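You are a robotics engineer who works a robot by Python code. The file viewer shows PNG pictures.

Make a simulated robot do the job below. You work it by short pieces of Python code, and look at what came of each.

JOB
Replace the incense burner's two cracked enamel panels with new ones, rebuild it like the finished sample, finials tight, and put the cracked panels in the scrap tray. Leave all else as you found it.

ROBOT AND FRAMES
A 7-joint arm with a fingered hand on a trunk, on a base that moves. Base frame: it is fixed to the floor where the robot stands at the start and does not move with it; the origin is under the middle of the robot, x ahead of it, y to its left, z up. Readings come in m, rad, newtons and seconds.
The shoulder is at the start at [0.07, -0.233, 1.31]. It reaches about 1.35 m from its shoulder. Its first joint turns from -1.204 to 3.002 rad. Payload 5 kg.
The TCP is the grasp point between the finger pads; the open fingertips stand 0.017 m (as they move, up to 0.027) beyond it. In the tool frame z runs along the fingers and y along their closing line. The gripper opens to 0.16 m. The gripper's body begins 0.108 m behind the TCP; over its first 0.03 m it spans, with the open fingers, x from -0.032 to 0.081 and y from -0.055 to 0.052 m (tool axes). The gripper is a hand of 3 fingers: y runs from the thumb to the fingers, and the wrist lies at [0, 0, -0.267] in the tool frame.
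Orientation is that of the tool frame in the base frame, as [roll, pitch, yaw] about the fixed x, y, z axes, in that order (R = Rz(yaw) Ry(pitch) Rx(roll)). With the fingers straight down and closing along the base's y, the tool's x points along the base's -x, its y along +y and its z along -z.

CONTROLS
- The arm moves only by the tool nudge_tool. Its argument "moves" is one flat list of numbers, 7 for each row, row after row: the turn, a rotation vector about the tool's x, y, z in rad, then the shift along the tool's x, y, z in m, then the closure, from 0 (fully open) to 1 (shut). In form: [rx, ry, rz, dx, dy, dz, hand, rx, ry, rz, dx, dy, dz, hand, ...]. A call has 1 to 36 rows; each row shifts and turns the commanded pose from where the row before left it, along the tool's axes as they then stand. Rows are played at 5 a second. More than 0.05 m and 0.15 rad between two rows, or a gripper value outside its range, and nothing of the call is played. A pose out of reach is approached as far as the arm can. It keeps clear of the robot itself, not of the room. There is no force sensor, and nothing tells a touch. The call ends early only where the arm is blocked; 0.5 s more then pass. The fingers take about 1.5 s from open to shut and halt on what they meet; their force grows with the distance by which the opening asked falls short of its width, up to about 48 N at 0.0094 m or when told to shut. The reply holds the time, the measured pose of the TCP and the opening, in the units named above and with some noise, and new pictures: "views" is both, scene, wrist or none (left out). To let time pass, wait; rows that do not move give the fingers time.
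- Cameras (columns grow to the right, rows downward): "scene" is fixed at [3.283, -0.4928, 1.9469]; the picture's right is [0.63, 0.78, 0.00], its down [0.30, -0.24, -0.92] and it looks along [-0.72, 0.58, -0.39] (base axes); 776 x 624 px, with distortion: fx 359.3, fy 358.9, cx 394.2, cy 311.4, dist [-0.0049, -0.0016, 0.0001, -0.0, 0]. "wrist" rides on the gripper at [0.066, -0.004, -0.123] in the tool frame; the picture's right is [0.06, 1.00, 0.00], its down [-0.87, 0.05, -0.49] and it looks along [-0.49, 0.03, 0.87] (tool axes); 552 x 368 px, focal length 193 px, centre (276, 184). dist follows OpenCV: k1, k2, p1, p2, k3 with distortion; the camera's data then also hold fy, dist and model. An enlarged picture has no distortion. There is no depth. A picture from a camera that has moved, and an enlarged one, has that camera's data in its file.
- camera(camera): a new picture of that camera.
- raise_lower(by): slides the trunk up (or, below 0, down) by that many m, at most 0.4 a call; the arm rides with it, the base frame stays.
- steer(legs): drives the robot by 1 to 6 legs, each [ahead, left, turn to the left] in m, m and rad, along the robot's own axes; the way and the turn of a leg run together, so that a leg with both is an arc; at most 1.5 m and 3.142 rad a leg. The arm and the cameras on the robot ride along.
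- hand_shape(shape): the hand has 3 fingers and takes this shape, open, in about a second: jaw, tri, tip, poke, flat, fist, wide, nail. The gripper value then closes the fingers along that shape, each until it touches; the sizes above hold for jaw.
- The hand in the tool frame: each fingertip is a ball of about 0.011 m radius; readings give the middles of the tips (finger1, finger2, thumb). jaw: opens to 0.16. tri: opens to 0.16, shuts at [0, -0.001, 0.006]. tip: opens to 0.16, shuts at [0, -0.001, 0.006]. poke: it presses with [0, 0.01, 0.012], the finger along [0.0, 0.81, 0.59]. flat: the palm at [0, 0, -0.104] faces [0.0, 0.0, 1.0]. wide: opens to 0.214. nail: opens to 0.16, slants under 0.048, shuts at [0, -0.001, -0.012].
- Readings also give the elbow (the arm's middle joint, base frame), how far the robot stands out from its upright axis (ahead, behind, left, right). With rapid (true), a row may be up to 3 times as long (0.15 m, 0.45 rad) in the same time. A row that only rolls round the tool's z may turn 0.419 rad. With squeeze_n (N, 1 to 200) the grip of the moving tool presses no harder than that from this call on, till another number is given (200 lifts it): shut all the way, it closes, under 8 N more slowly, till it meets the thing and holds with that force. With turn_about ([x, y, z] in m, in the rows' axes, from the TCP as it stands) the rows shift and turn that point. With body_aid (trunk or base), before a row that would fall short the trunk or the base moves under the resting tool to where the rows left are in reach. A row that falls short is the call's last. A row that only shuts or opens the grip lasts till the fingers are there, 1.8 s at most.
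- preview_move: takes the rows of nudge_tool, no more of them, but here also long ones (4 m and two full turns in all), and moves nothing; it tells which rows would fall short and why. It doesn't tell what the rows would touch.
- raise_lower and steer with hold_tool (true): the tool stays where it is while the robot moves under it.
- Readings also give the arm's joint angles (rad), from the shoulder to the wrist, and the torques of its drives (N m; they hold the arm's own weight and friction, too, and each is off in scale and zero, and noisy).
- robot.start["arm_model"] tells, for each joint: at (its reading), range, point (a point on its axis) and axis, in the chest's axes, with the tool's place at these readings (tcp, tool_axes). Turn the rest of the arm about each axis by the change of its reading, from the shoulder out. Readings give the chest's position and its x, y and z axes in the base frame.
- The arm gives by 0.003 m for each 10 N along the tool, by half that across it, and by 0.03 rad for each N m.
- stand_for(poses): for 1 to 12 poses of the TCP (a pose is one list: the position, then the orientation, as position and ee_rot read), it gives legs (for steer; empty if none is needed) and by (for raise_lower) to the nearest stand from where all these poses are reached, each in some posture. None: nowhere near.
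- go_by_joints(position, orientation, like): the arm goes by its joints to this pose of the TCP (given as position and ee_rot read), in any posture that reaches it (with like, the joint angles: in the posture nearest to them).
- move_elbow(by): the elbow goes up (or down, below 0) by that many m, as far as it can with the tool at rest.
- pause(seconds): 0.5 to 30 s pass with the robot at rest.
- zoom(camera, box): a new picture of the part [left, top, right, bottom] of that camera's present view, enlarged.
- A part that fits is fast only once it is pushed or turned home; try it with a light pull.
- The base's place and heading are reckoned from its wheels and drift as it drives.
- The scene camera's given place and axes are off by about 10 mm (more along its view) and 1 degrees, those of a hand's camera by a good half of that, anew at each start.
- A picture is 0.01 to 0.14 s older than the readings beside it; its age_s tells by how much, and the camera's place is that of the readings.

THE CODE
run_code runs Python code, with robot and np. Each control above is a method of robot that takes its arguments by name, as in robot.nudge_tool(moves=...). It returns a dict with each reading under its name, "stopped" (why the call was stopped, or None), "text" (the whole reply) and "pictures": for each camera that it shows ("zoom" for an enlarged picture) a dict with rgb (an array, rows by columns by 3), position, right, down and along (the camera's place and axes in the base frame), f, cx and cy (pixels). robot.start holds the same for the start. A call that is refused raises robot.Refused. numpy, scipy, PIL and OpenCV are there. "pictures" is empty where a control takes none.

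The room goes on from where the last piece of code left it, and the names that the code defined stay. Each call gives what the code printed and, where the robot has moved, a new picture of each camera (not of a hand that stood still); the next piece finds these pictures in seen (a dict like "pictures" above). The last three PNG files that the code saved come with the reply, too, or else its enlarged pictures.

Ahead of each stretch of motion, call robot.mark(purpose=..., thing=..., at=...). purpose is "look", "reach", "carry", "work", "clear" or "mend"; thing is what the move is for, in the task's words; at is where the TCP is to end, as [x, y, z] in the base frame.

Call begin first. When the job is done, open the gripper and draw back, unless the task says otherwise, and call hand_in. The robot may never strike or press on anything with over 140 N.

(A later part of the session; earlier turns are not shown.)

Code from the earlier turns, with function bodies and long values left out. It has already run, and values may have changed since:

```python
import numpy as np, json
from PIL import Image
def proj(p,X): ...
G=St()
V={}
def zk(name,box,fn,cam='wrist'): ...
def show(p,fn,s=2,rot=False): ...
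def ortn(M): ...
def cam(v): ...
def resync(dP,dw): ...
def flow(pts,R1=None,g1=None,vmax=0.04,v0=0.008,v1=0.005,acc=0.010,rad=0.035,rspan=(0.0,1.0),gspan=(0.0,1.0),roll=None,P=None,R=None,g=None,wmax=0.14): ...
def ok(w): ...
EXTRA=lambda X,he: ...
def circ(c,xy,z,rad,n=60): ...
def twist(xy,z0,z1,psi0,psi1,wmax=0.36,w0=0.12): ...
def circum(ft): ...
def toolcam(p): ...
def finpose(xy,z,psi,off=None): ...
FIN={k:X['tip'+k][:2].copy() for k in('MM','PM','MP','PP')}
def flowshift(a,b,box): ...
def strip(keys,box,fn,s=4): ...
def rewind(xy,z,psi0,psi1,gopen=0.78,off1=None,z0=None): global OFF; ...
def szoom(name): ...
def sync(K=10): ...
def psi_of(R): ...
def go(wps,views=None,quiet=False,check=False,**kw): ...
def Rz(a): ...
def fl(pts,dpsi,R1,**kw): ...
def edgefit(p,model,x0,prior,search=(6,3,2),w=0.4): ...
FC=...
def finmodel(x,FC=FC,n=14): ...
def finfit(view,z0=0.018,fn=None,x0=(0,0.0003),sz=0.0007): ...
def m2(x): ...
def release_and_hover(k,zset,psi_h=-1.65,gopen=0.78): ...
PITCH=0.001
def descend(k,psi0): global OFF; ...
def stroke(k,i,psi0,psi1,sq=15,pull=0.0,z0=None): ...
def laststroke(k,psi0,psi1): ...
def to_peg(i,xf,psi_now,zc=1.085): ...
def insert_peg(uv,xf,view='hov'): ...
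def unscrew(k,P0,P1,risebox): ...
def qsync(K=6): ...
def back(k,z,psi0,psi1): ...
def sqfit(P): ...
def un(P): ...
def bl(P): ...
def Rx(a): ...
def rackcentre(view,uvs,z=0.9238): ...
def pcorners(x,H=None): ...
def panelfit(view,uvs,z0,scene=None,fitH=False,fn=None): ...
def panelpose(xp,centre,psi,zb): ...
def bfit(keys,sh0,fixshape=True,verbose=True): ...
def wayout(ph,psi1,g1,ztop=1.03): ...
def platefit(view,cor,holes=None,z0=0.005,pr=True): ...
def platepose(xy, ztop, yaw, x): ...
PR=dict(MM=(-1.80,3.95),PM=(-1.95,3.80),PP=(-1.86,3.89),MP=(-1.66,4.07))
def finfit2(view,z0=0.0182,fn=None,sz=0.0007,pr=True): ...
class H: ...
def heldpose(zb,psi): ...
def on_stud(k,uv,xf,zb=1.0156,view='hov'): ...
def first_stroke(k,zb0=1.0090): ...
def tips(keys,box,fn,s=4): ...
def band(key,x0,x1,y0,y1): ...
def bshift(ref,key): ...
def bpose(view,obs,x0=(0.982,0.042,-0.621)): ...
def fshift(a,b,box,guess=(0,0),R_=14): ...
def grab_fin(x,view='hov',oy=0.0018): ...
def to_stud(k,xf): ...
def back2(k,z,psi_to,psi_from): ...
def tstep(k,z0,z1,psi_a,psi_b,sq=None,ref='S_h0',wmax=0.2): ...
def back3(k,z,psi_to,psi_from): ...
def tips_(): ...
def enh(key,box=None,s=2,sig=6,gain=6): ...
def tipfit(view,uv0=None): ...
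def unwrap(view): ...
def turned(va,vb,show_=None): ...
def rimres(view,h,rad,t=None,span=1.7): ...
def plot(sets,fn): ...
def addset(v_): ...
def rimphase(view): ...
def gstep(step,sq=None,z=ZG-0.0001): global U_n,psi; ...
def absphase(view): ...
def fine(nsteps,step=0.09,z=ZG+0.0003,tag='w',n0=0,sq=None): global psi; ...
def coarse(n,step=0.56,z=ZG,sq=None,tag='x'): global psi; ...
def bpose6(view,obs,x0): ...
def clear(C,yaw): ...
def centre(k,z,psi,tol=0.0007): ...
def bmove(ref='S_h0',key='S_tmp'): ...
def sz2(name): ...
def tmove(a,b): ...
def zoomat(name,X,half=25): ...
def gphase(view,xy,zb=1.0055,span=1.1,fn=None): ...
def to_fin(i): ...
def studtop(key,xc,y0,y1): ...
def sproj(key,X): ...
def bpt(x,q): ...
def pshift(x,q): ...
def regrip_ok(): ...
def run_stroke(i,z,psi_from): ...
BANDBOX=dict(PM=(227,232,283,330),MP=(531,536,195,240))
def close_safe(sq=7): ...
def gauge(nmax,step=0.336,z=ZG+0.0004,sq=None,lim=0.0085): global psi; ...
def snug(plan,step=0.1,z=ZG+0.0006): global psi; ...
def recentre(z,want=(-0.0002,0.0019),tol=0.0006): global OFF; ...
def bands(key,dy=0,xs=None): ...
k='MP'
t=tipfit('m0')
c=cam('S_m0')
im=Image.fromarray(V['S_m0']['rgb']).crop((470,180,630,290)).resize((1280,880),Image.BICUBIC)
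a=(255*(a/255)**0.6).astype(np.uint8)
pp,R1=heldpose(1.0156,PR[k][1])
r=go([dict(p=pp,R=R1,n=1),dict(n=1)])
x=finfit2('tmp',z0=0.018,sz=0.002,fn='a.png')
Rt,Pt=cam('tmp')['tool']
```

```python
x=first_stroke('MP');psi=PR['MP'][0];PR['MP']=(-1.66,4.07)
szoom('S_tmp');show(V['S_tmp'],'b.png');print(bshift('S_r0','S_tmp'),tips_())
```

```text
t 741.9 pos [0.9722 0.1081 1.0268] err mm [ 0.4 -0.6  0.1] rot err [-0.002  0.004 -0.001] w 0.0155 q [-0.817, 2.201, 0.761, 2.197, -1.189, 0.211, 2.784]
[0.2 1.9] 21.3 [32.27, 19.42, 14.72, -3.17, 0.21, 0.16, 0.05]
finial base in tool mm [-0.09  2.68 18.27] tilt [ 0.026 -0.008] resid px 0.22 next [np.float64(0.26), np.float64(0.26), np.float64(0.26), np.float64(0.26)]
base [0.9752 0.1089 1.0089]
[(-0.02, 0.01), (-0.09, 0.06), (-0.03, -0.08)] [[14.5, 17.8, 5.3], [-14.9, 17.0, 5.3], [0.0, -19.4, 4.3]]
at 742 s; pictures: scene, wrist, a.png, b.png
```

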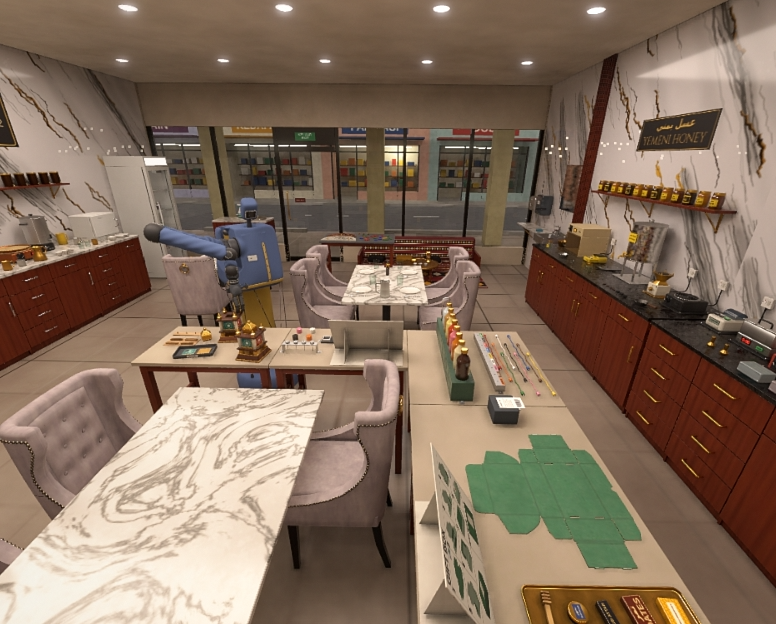

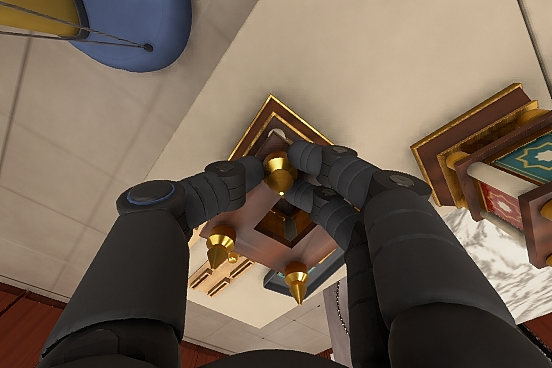

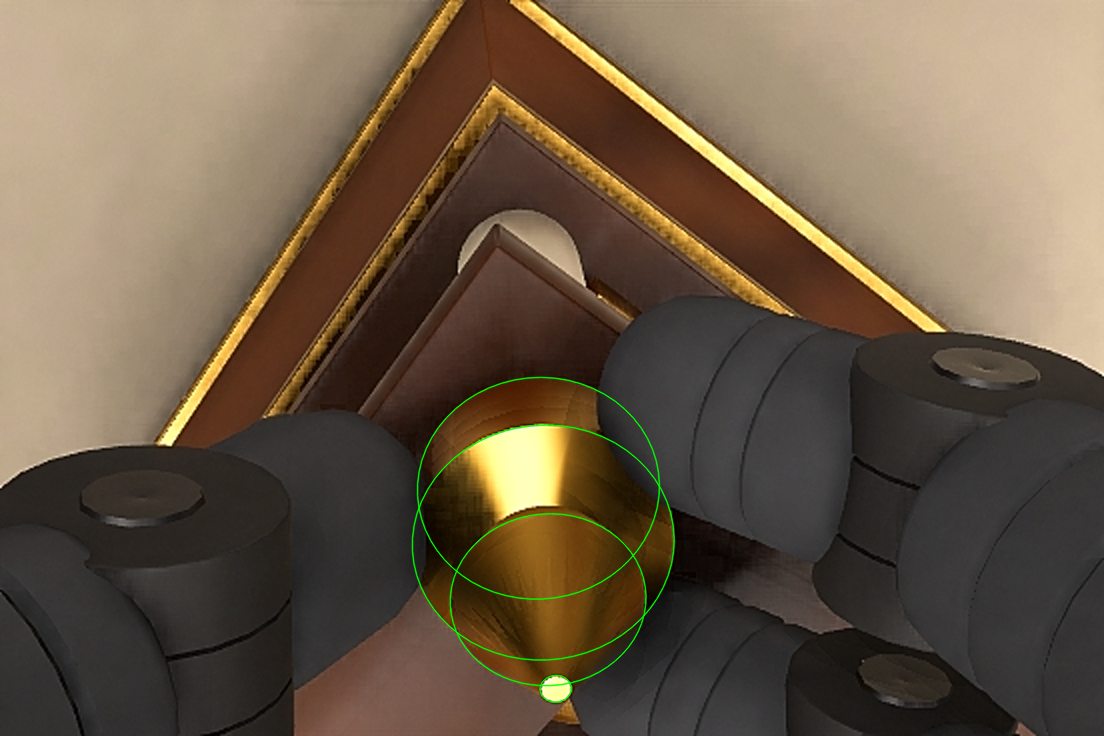

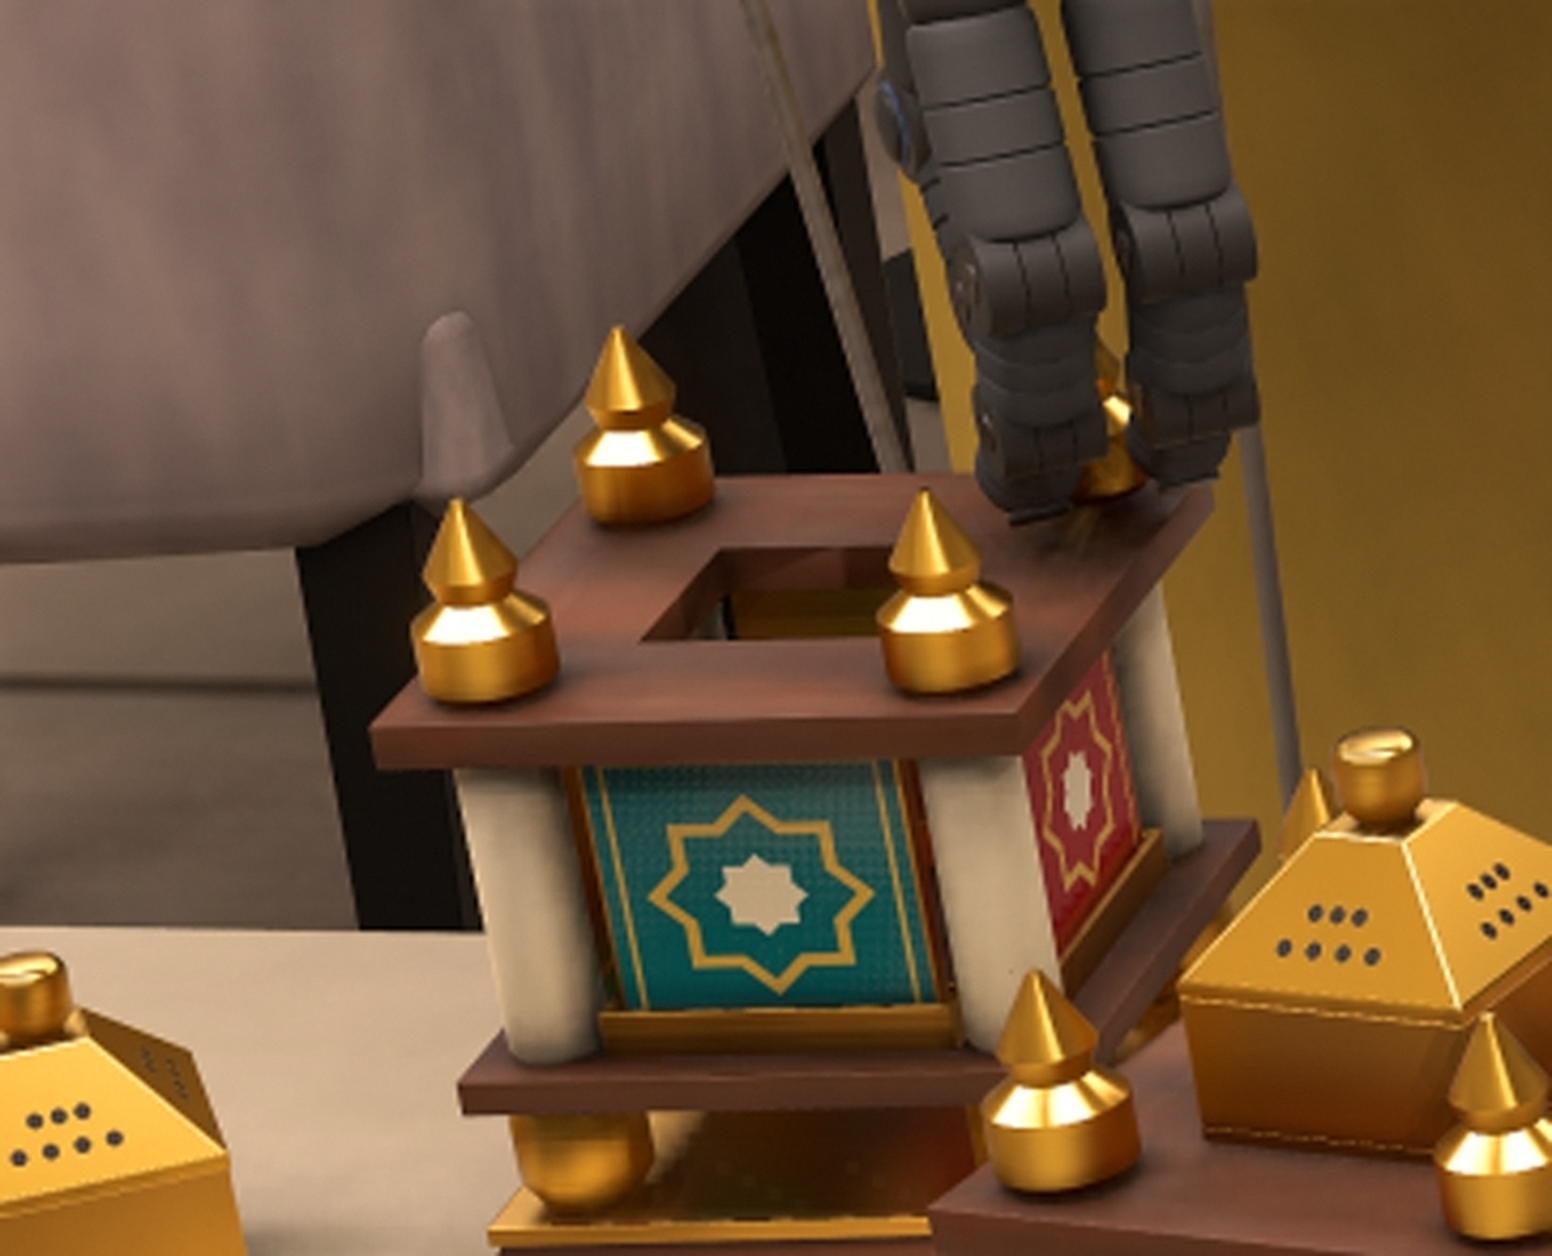

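```python
V['S_q0']=V['S_r0'];P0,P1=PR['MP'];print(PITCH,BANDBOX)
FIN['MP']=np.array([0.9748,0.1087]);FMP=FIN['MP'].copy()
OFF=np.array([-0.0002,0.0017,0])
def free_stroke(z,psi_from,dpsi=None,sq=9):
    global OFF,psi
    back2(k,z,P1,psi_from);t=regrip_ok();szoom('S_tmp');print('  band before',band('S_tmp',*BANDBOX[k]))
    assert abs(t[0]+0.0002)<0.0013 and abs(t[1]-0.0019)<0.0012,t
    close_safe()
    pe=P0 if dpsi is None else P1-dpsi;z1=z-(P1-pe)/(2*np.pi)*PITCH
    r=go(twist(FIN[k],z,z1,P1,pe,wmax=0.38),rapid=True,quiet=True,squeeze_n=sq);psi=pe
    szoom('S_tmp');print('t',r['t'],'err',((np.array(r['position'])-G.P)*1000).round(1),'tq',r['joint torques'],tips_(),'band',band('S_tmp',*BANDBOX[k]),bshift('S_q0','S_tmp'))
    return z1
robot.mark(purpose='work',thing='finial',at=[*FIN[k],1.026])
z=free_stroke(1.0270,psi);print(z)
```

```text
0.001 {'PM': (227, 232, 283, 330), 'MP': (531, 536, 195, 240)}
  tip in tool [-0.2  2.2]
  band before [202.74 218.77]
closed [[15.6, 18.1, 5.6], [-15.2, 16.9, 5.8], [-0.1, -22.2, 4.3]]
t 752.3 err [ 1.5 -0.3 -0.4] tq [31.5, 17.94, 13.8, -1.57, -0.62, 0.09, 0.09] [[14.9, 15.5, 4.7], [-15.0, 16.5, 5.8], [-0.2, -20.4, 3.8]] band [238.34 217.25] [(-0.01, 0.0), (-0.07, 0.05), (-0.02, -0.09)]
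1.0260880421760834
at 752 s; pictures: scene, wrist, 1536_zoom.png, 1537_zoom.png, 1540_zoom.png
```

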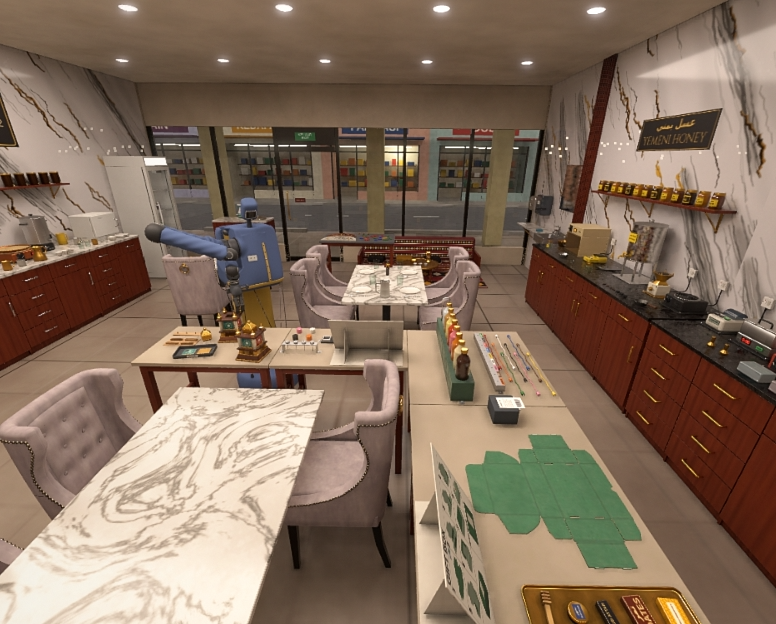

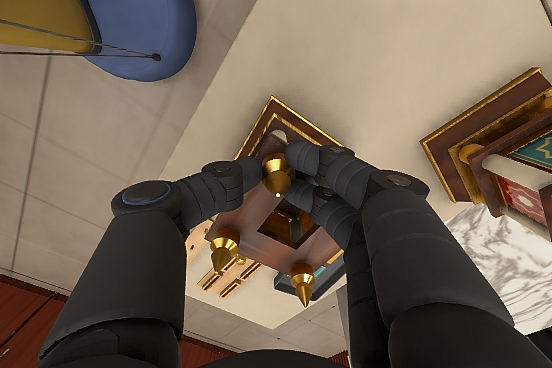

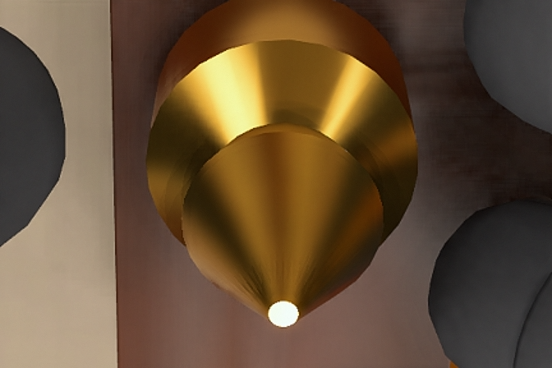

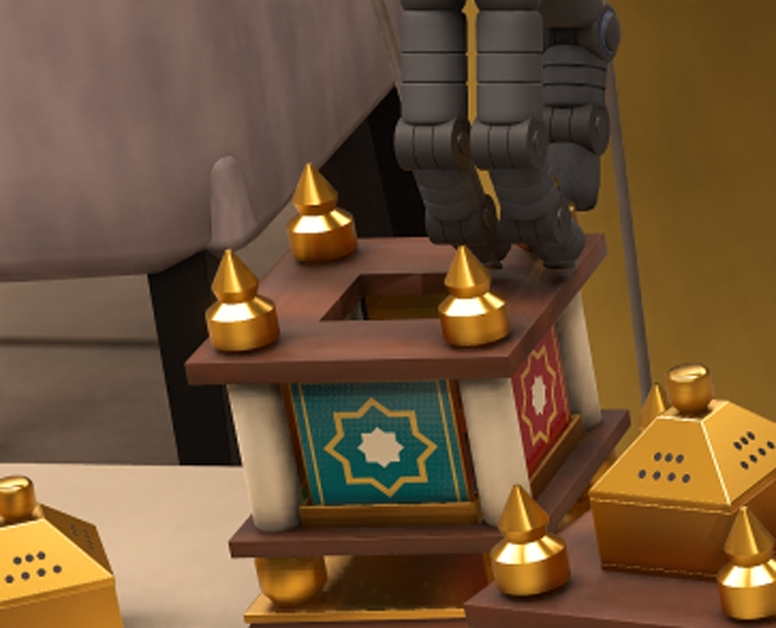

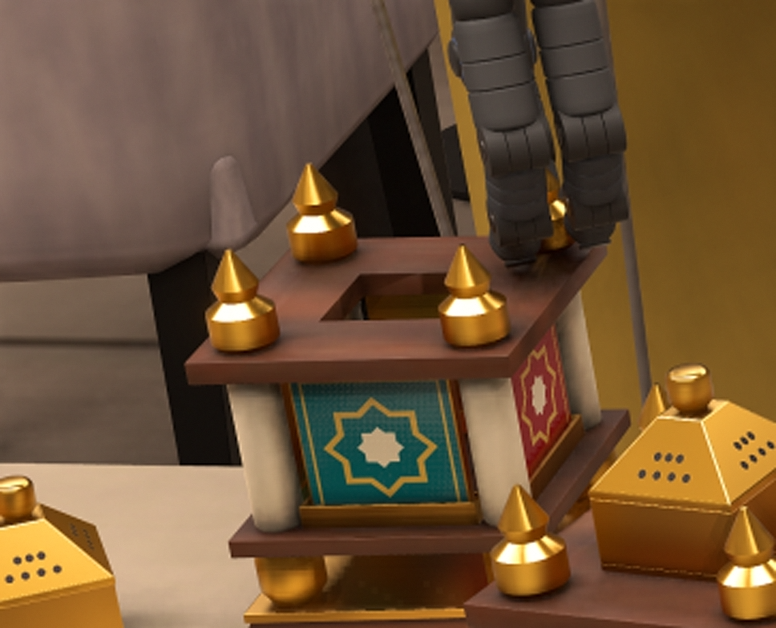

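```python
BANDBOX['MP2']=(551,556,190,240)
print('now',band('S_tmp',*BANDBOX['MP2']))
robot.mark(purpose='work',thing='finial',at=[*FIN[k],1.0245])
z=free_stroke(z,psi);print(z,band('S_tmp',*BANDBOX['MP2']))
assert min(tips_()[0][1],tips_()[1][1])>12
z=free_stroke(z,psi);print(z,band('S_tmp',*BANDBOX['MP2']))
zk('tmp',[206,100,356,200],None);x=finfit2('tmp',z0=0.018,sz=0.002,fn='a.png');Rt,Pt=cam('tmp')['tool'];print('base',(Pt+Rt@x[:3]).round(4));show(V['S_tmp'],'b.png')
```

```text
now [201.09 219.54]
  tip in tool [0.1 2.4]
  band before [204.35 221.  ]
closed [[15.1, 19.2, 7.1], [-14.7, 17.6, 5.9], [-0.1, -20.5, 4.7]]
t 762.5 err [-0.1  0.6  1.2] tq [31.92, 19.87, 16.25, -3.45, 1.43, 0.28, -0.18] [[13.7, 17.1, 6.0], [-14.9, 17.2, 6.5], [0.0, -20.0, 5.0]] band [225.1  218.17] [(-0.01, -0.0), (-0.08, 0.04), (-0.03, -0.1)]
1.025176084352167 [203.04 221.66]
  tip in tool [-0.5  2.4]
  band before [206.91 223.55]
closed [[13.7, 18.3, 7.4], [-14.9, 17.3, 6.3], [0.5, -20.4, 5.1]]
t 772.9 err [-1.1 -0.1 -0.1] tq [35.12, 18.39, 15.75, -5.99, 0.15, -1.35, 0.13] [[14.5, 13.2, 4.1], [-14.9, 14.3, 5.5], [-0.6, -15.9, 3.9]] band [238.5  218.64] [(-0.21, 0.1), (-0.1, 0.1), (-0.17, -0.15)]
1.0242641265282504 [204.92 223.77]
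finial base in tool mm [-0.99  3.41 17.8 ] tilt [-0.006 -0.005] resid px 0.2 next [np.float64(0.22), np.float64(0.22), np.float64(0.22), np.float64(0.23)]
base [0.9752 0.1083 1.0063]
at 773 s; pictures: scene, wrist, a.png, b.png
```

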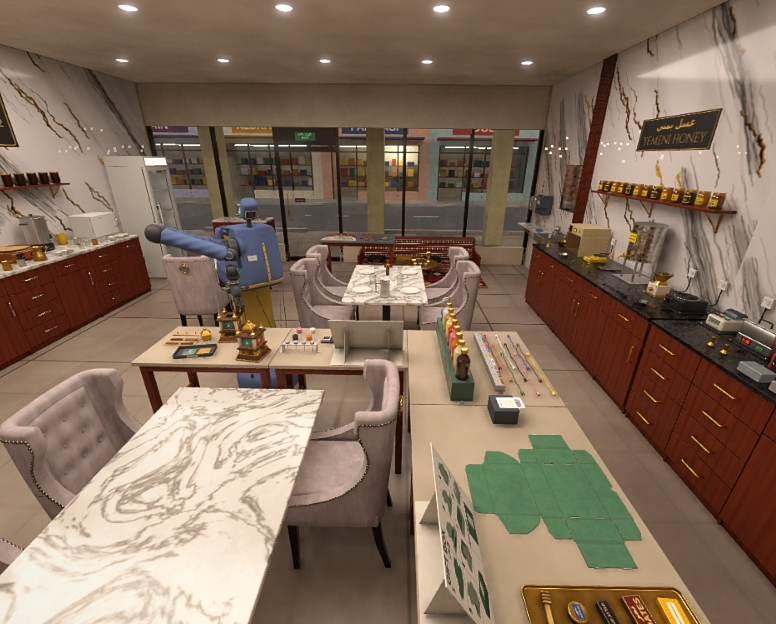

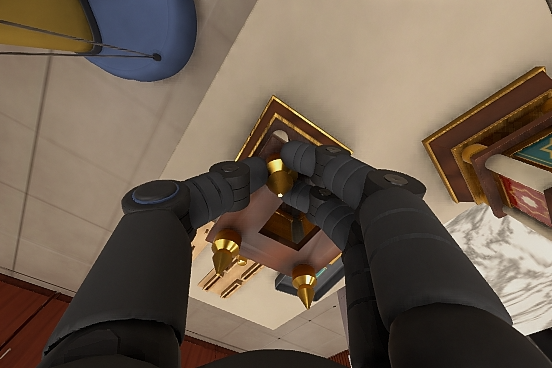

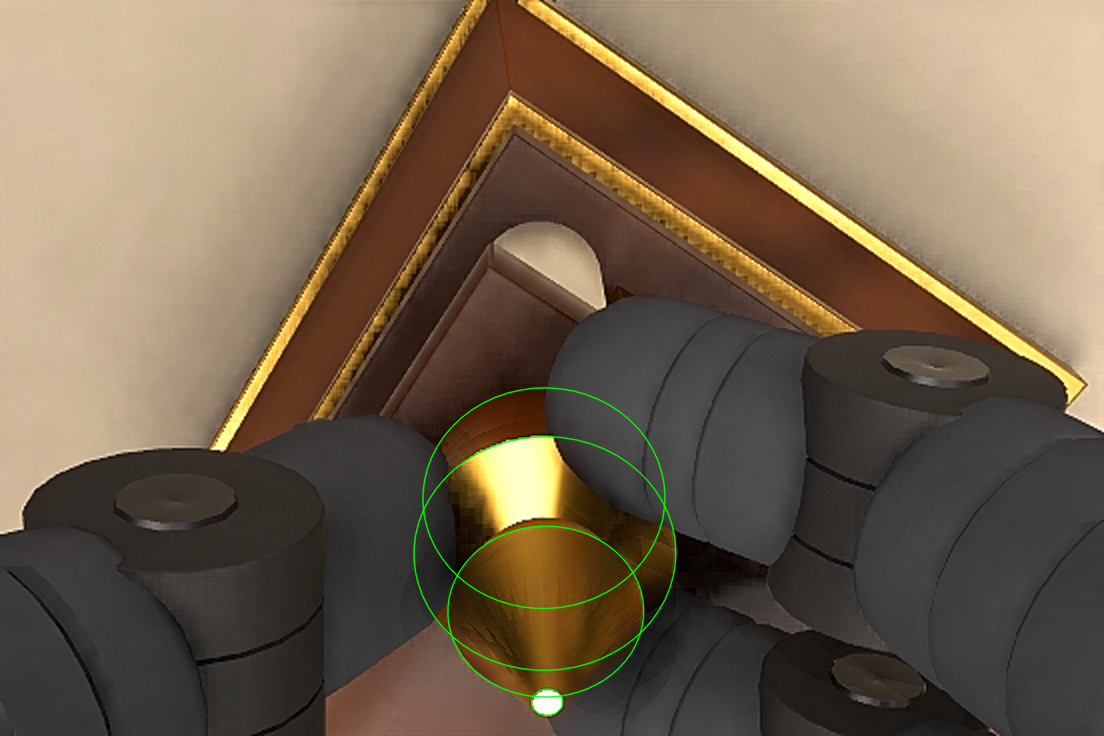

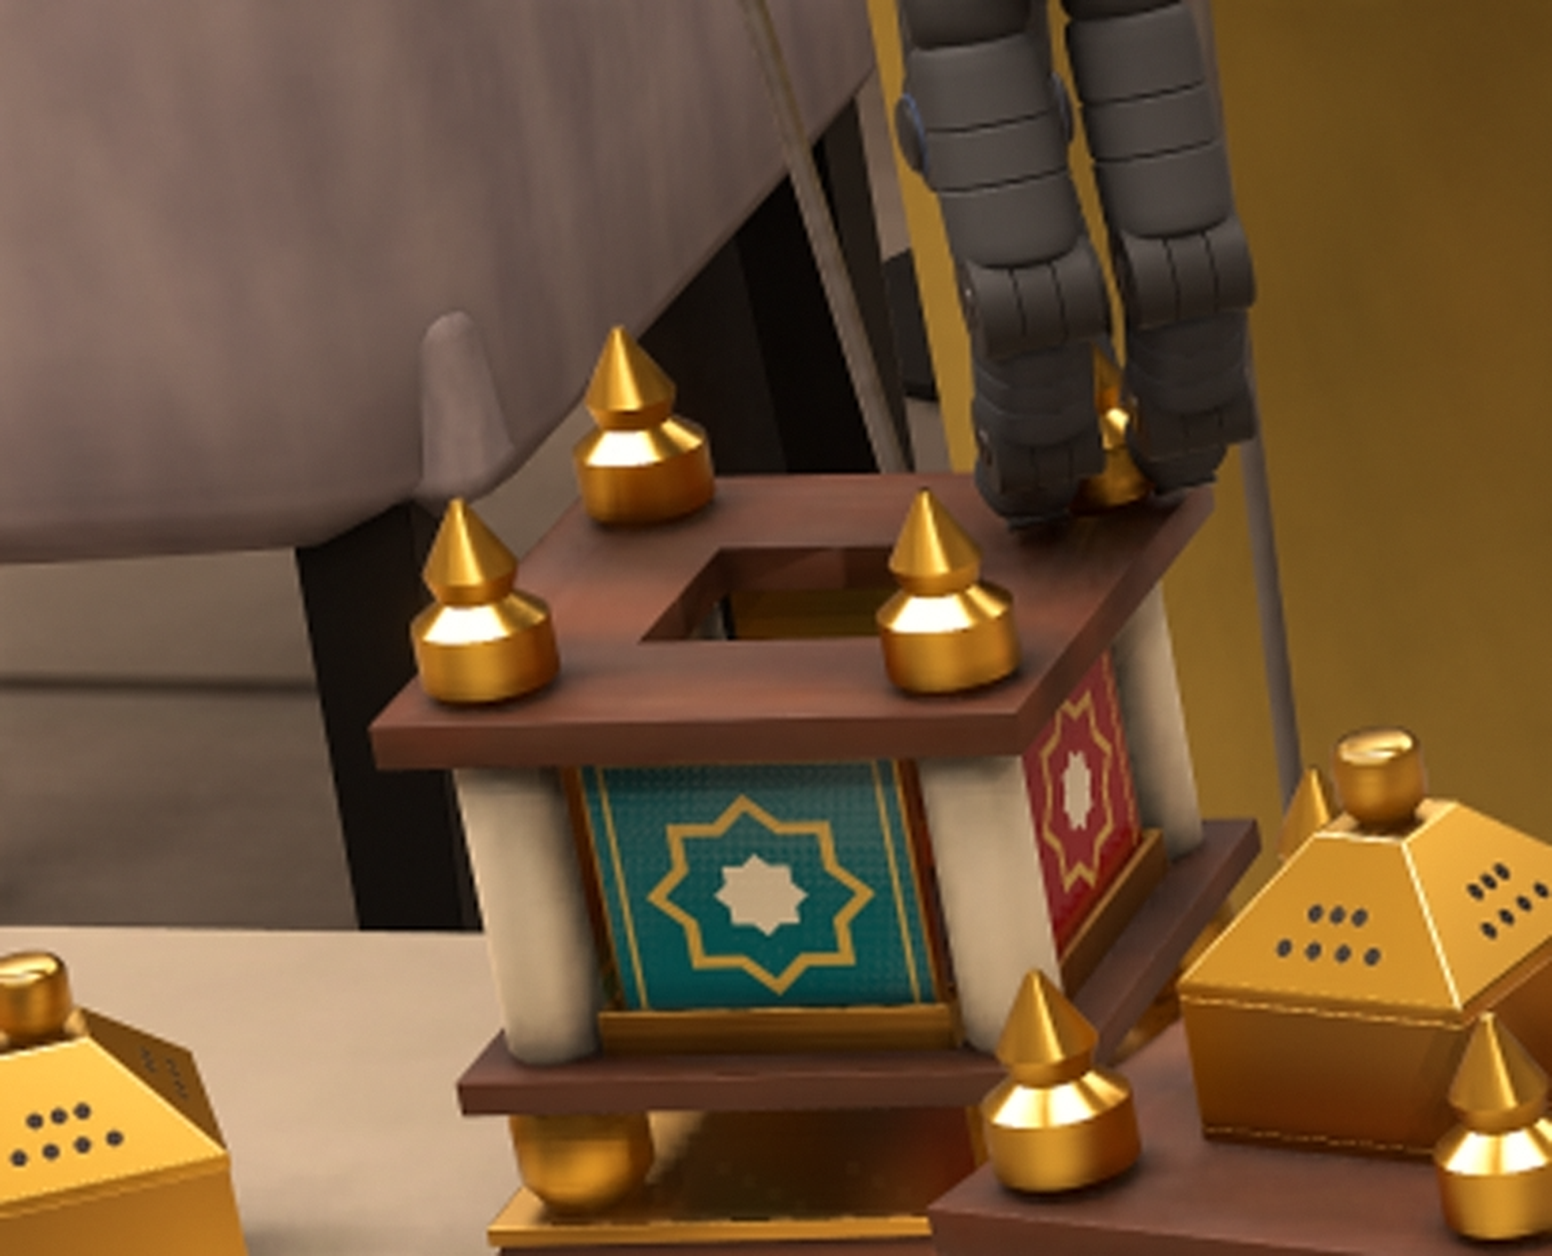

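```python
ks=[q for q in V if q.startswith('S_')];print(ks)
c=cam('S_m0')
u=np.array([np.cos(-0.621),np.sin(-0.621)]);v=np.array([-u[1],u[0]]);mp0=np.array([0.9823,0.042])+0.046*(-u+v)
print('orig',proj(c,np.array([*mp0,1.022])),'now',proj(c,np.array([*FIN['MP'],1.022])))
for q in ks[:6]:
    print(q,V[q]['rgb'].shape,[band(q,x0,x0+5,185,240).tolist() for x0 in (519,524,529,539,544,549)])
```

```text
['S_f', 'S_b', 'S_c', 'S_d', 'S_e', 'S_g', 'S_h', 'S_i', 'S_j', 'S_k', 'S_l', 'S_m', 'S_n', 'S_o', 'S_p', 'S_q', 'S_r', 'S_s', 'S_t', 'S_u', 'S_v', 'S_w', 'S_x', 'S_y', 'S_z0', 'S_z1', 'S_z2', 'S_pa', 'S_pb', 'S_ha', 'S_a0', 'S_a1', 'S_a2', 'S_a3', 'S_a4', 'S_last', 'S_rc', 'S_rd', 'S_sa', 'S_sc', 'S_t1', 'S_t2', 'S_t3', 'S_ua', 'S_ub', 'S_va', 'S_t4', 'S_t5', 'S_t6', 'S_xc', 'S_p1', 'S_f1', 'S_f2', 'S_f3', 'S_f4', 'S_g2', 'S_g3', 'S_h0', 'S_tmp', 'S_h1', 'S_h2', 'S_k0', 'S_k1', 'S_k2', 'S_k3', 'S_k4', 'S_k5', 'S_k6', 'S_k7', 'S_m0', 'S_m1', 'S_m2', 'S_n0', 'S_n1', 'S_n2', 'S_n3', 'S_n4', 'S_n5', 'S_n6', 'S_q0', 'S_q1', 'S_q2', 'S_r0']
orig [533.3568 214.3543] now [541.8222 215.2566]
S_f (628, 776, 3) [[228.38, 192.85], [215.32, 187.39], [204.41, 209.73], [194.72, 234.96], [188.07, 227.07], [204.03, 236.1]]
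S_b (628, 776, 3) [[224.77, 223.5], [225.02, 223.49], [225.15, 223.38], [225.47, 223.29], [225.67, 223.37], [225.8, 223.4]]
S_c (628, 776, 3) [[187.0, 201.3], [197.17, 236.21], [211.7, 234.44], [213.5, 220.83], [195.61, 208.5], [213.1, 199.21]]
S_d (628, 776, 3) [[209.12, 217.28], [212.54, 220.12], [214.58, 218.65], [233.01, 238.12], [232.84, 237.91], [232.5, 227.83]]
S_e (628, 776, 3) [[209.07, 217.25], [212.49, 220.1], [214.49, 218.58], [233.01, 238.24], [232.81, 237.62], [232.63, 218.83]]
S_g (628, 776, 3) [[235.35, 186.22], [235.19, 186.19], [215.89, 186.15], [227.29, 186.2], [215.9, 186.22], [234.6, 186.11]]
at 773 s; pictures: none, as the robot has not moved
```

```python
robot.mark(purpose='work',thing='finial',at=[*FIN[k],1.024])
back2(k,1.0243,P1,psi);psi=P1
szoom('S_h0')
t,ax=recentre(1.0243);FIN[k]=ax
close_safe()
r=go(twist(FIN[k],1.0243,1.0241,psi,psi-2.0,wmax=0.34),rapid=True,quiet=True);psi-=2.0
szoom('S_tmp');print(tips_(),r['joint torques'],bmove(),band('S_tmp',*BANDBOX['MP']),band('S_tmp',*BANDBOX['MP2']));show(V['S_tmp'],'b.png')
res=gauge(10,z=1.0241);print(res,psi)
```

```text
tip in tool [0.1 1.8]
  axis vs FIN [-0.1  0. ]
closed [[14.7, 17.9, 6.5], [-15.0, 16.6, 6.0], [-1.2, -21.6, 4.7]]
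[[14.9, 14.6, 5.4], [-15.0, 16.0, 5.1], [0.7, -18.5, 4.4]] [35.12, 19.83, 13.97, -3.73, -0.82, 0.04, 0.09] (np.float64(0.07071067811865477), [(0.0, 0.0), (-0.01, -0.07), (-0.01, -0.07)]) [210.24 227.06] [205.93 209.07]
psi 1.73 slip +0.012 (10, 48, np.float64(1.17)) fingers [14.6, 16.0, -18.5] tq 0.06 burner 0.06
psi 1.40 slip +0.009 (17, 49, np.float64(1.16)) fingers [13.7, 16.0, -18.5] tq 0.05 burner 0.07
psi 1.06 slip +0.033 (13, 47, np.float64(1.15)) fingers [13.7, 16.0, -18.5] tq -0.01 burner 0.07
psi 0.73 slip +0.012 (11, 45, np.float64(0.74)) fingers [13.7, 16.0, -18.5] tq 0.11 burner 0.07
psi 0.39 slip +0.006 (13, 45, np.float64(1.15)) fingers [13.7, 16.0, -18.5] tq -0.03 burner 0.06
psi 0.05 slip +0.092 (13, 47, np.float64(1.12)) fingers [13.7, 16.2, -18.5] tq 0.09 burner 0.08
slip 0.05399999999999994
at 786 s; pictures: scene, wrist, b.png
```

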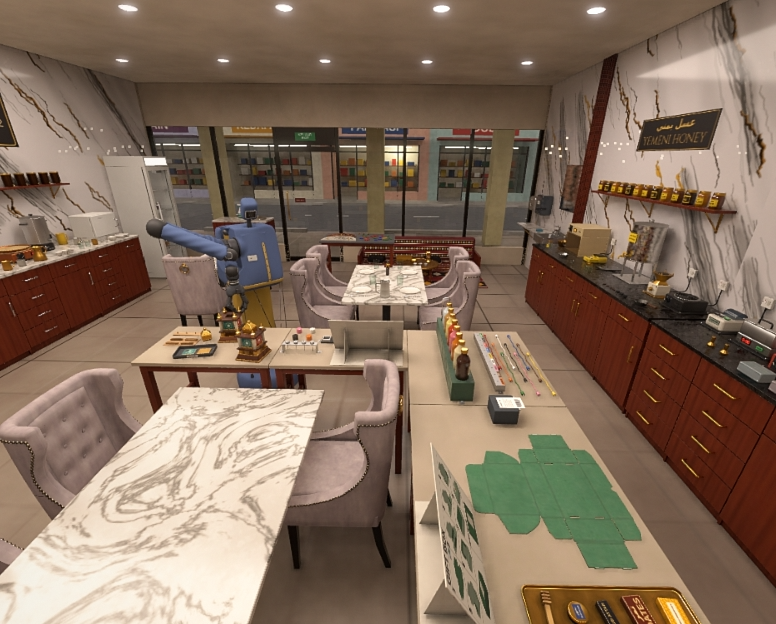

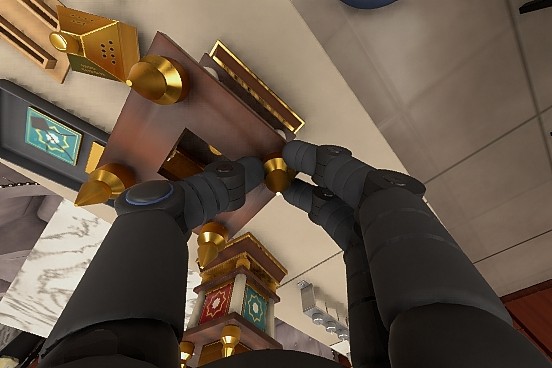

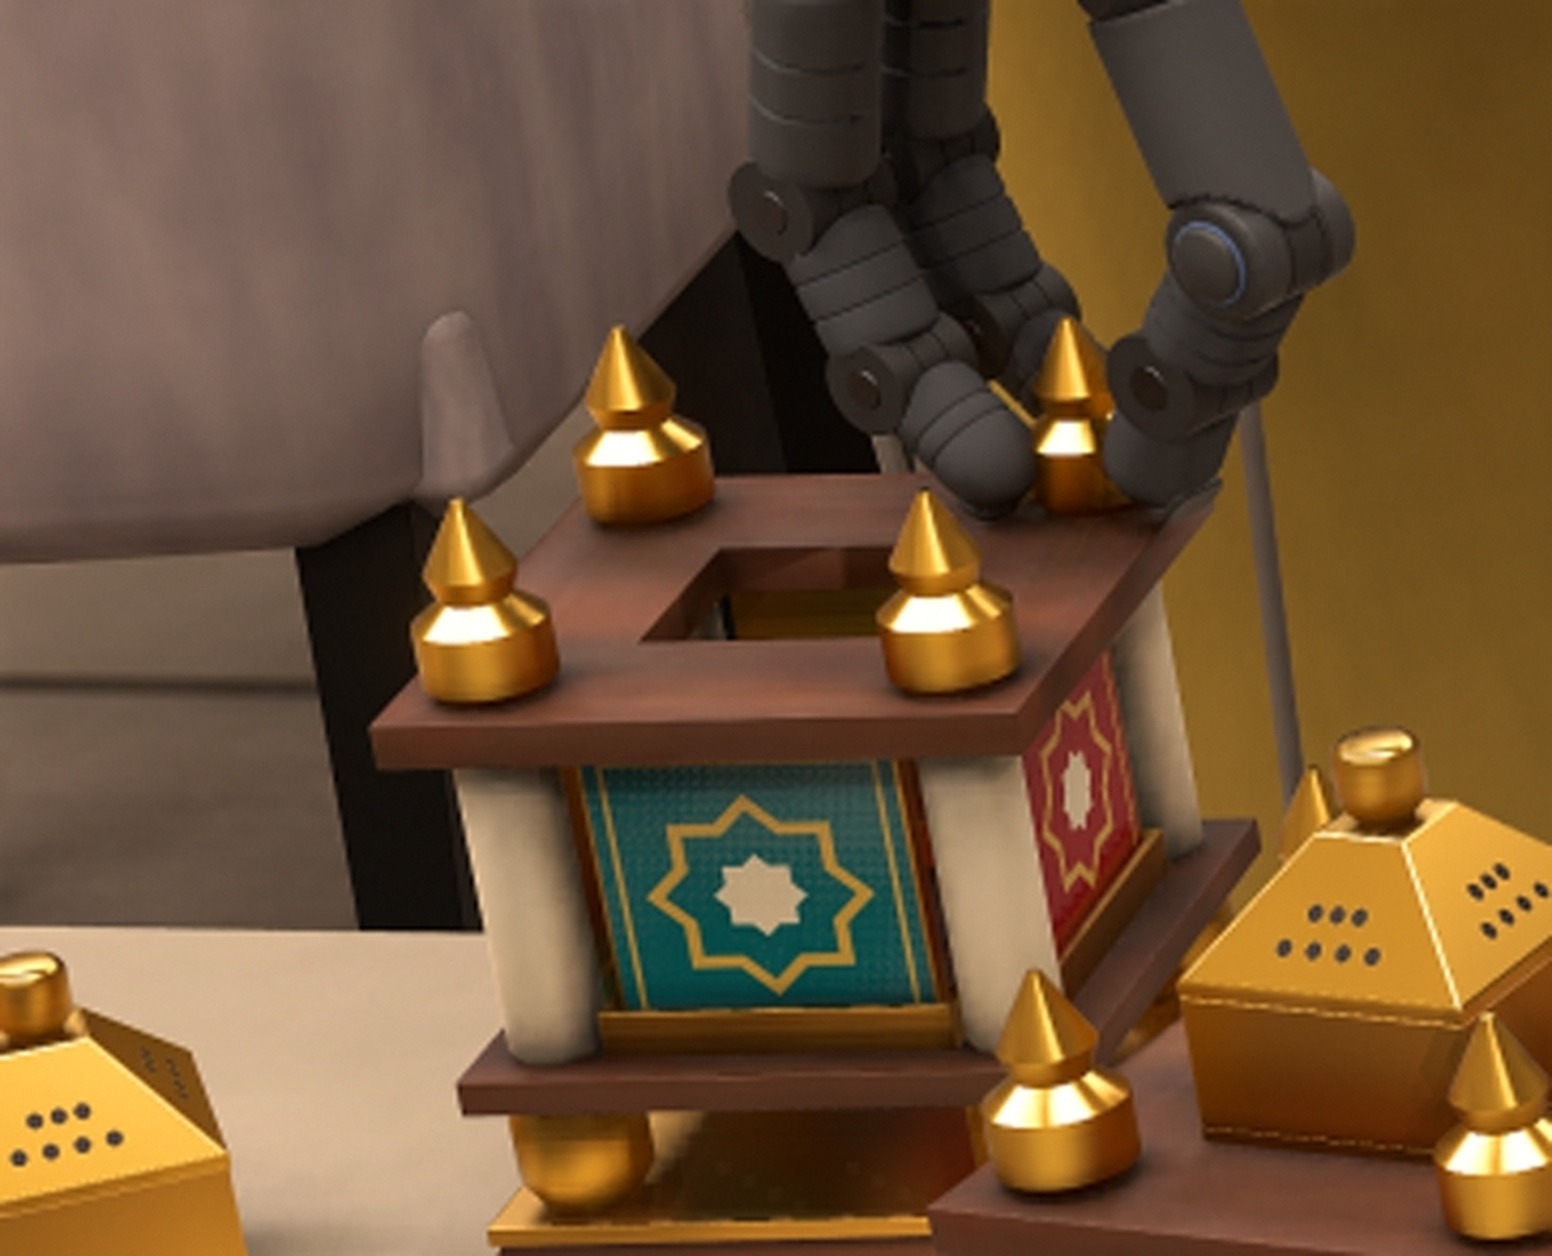

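```python
robot.mark(purpose='work',thing='finial',at=[*FIN[k],1.024])
res=gauge(5,z=1.0241,sq=14,lim=0.0105);print(res,psi,tips_())
print(band('S_tmp',*BANDBOX['MP']),band('S_tmp',*BANDBOX['MP2']));show(V['S_tmp'],'b.png');show(V['f1'],'a.png')
```

```text
psi -0.28 slip +0.051 (10, 51, np.float64(0.67)) fingers [13.1, 14.5, -17.7] tq 0.14 burner 0.08
psi -0.62 slip +0.039 (12, 51, np.float64(0.78)) fingers [13.1, 14.5, -17.7] tq 0.39 burner 0.08
psi -0.95 slip +0.048 (13, 45, np.float64(0.44)) fingers [13.1, 15.8, -17.7] tq 0.23 burner 0.09
psi -1.29 slip +0.071 (14, 40, np.float64(0.47)) fingers [12.3, 15.8, -17.7] tq 0.31 burner 0.10
slip -1.2900000000000003 [[14.7, 12.3, 4.5], [-14.8, 15.8, 5.7], [0.5, -17.7, 3.9]]
[212.25 215.99] [198.12 214.8 ]
at 790 s; pictures: scene, wrist, b.png, a.png
```

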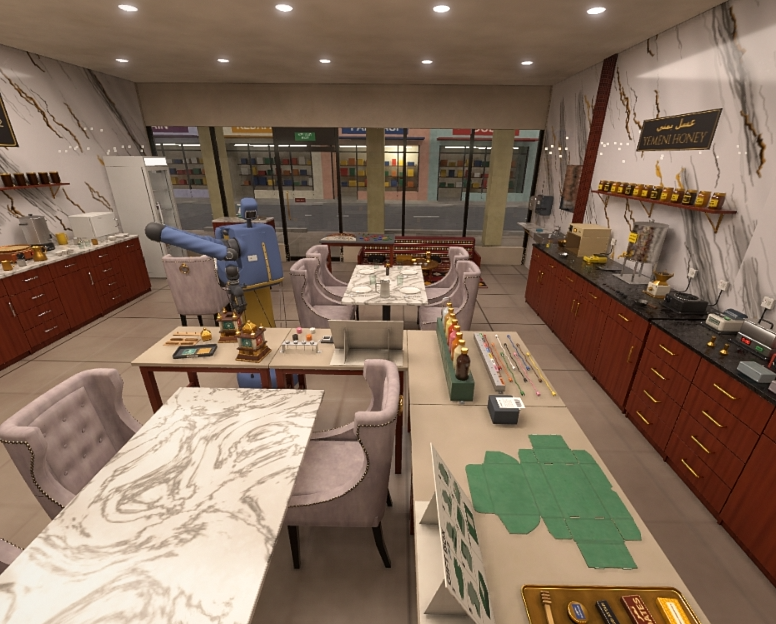

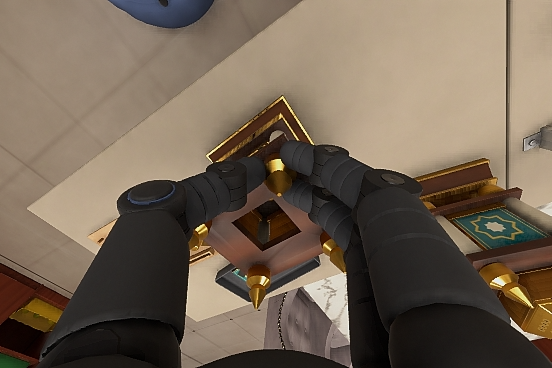

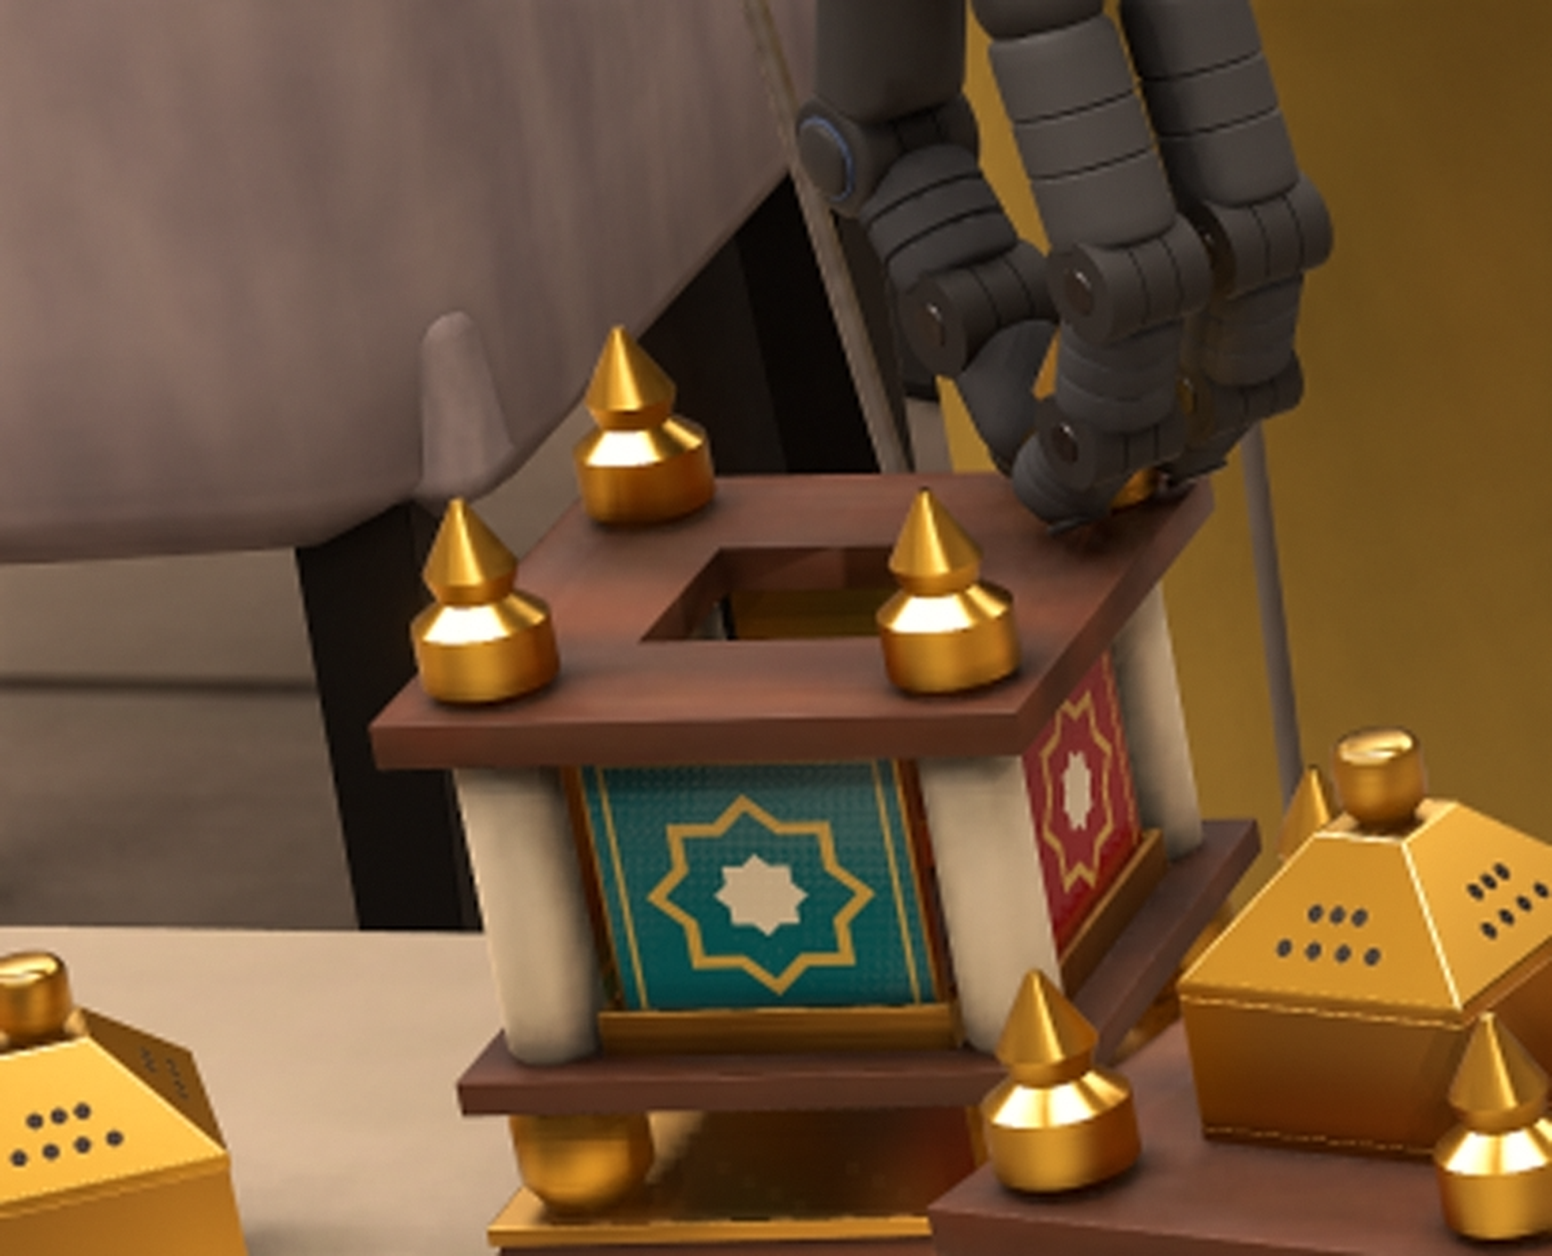

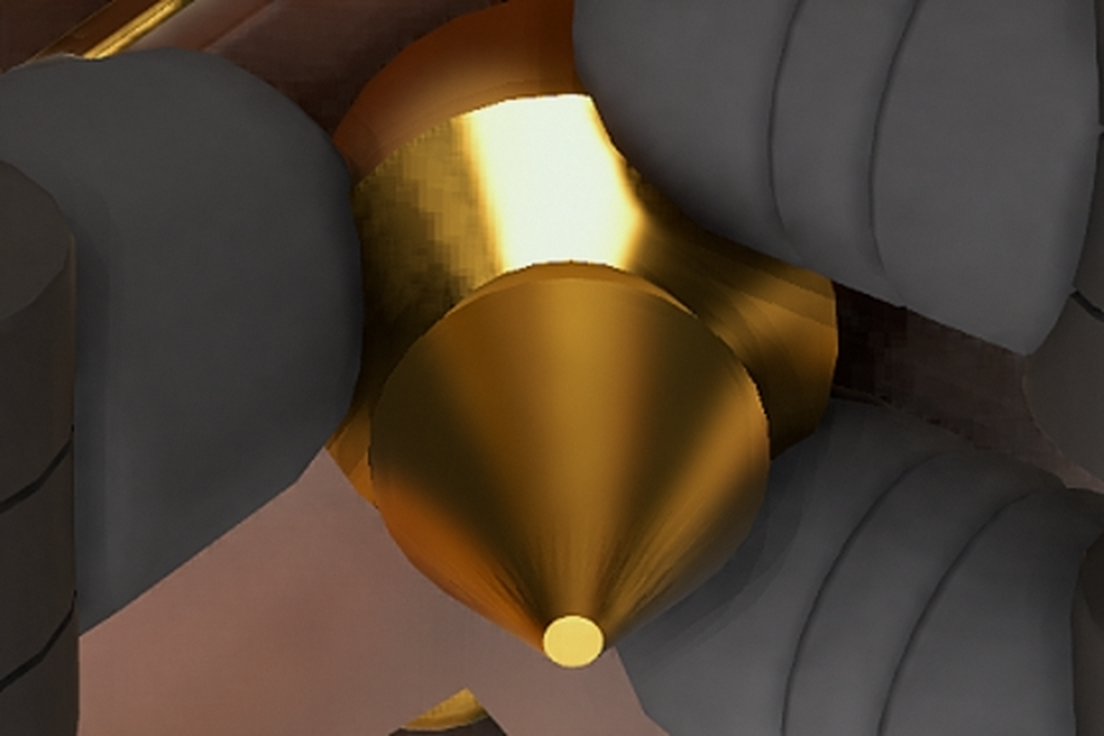

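```python
robot.mark(purpose='work',thing='finial',at=[*FIN[k],1.024])
back2(k,1.0241,2.4,psi);psi=2.4
szoom('S_h0');print(band('S_h0',*BANDBOX['MP']))
t,ax=recentre(1.0241);FIN[k]=ax
close_safe()
res=gauge(6,z=1.0240,sq=14,lim=0.0105);print(res,psi,tips_())
print(band('S_tmp',*BANDBOX['MP']));show(V['S_tmp'],'b.png');show(V['f1'],'a.png')
```

```text
[211.5  227.97]
  tip in tool [0.2 1.4]
  axis vs FIN [-0.   0.2]
too deep, opened again [[0.0143, 0.0178, 0.0067], [-0.0154, 0.0119, 0.0069], [-0.0006, -0.0222, 0.0039]]
Traceback (most recent call last):
  File "code210", line 5, in <module>
    close_safe()
    ~~~~~~~~~~^^
  File "code190", line 5, in close_safe
    go([dict(g=0.80,n=1)],quiet=True);print('too deep, opened again',f);raise RuntimeError('deep')
                                                                        ^^^^^^^^^^^^^^^^^^^^^^^^^^
RuntimeError: deep
at 797 s; pictures: scene, wrist, 1635_zoom.png, 1636_zoom.png
```

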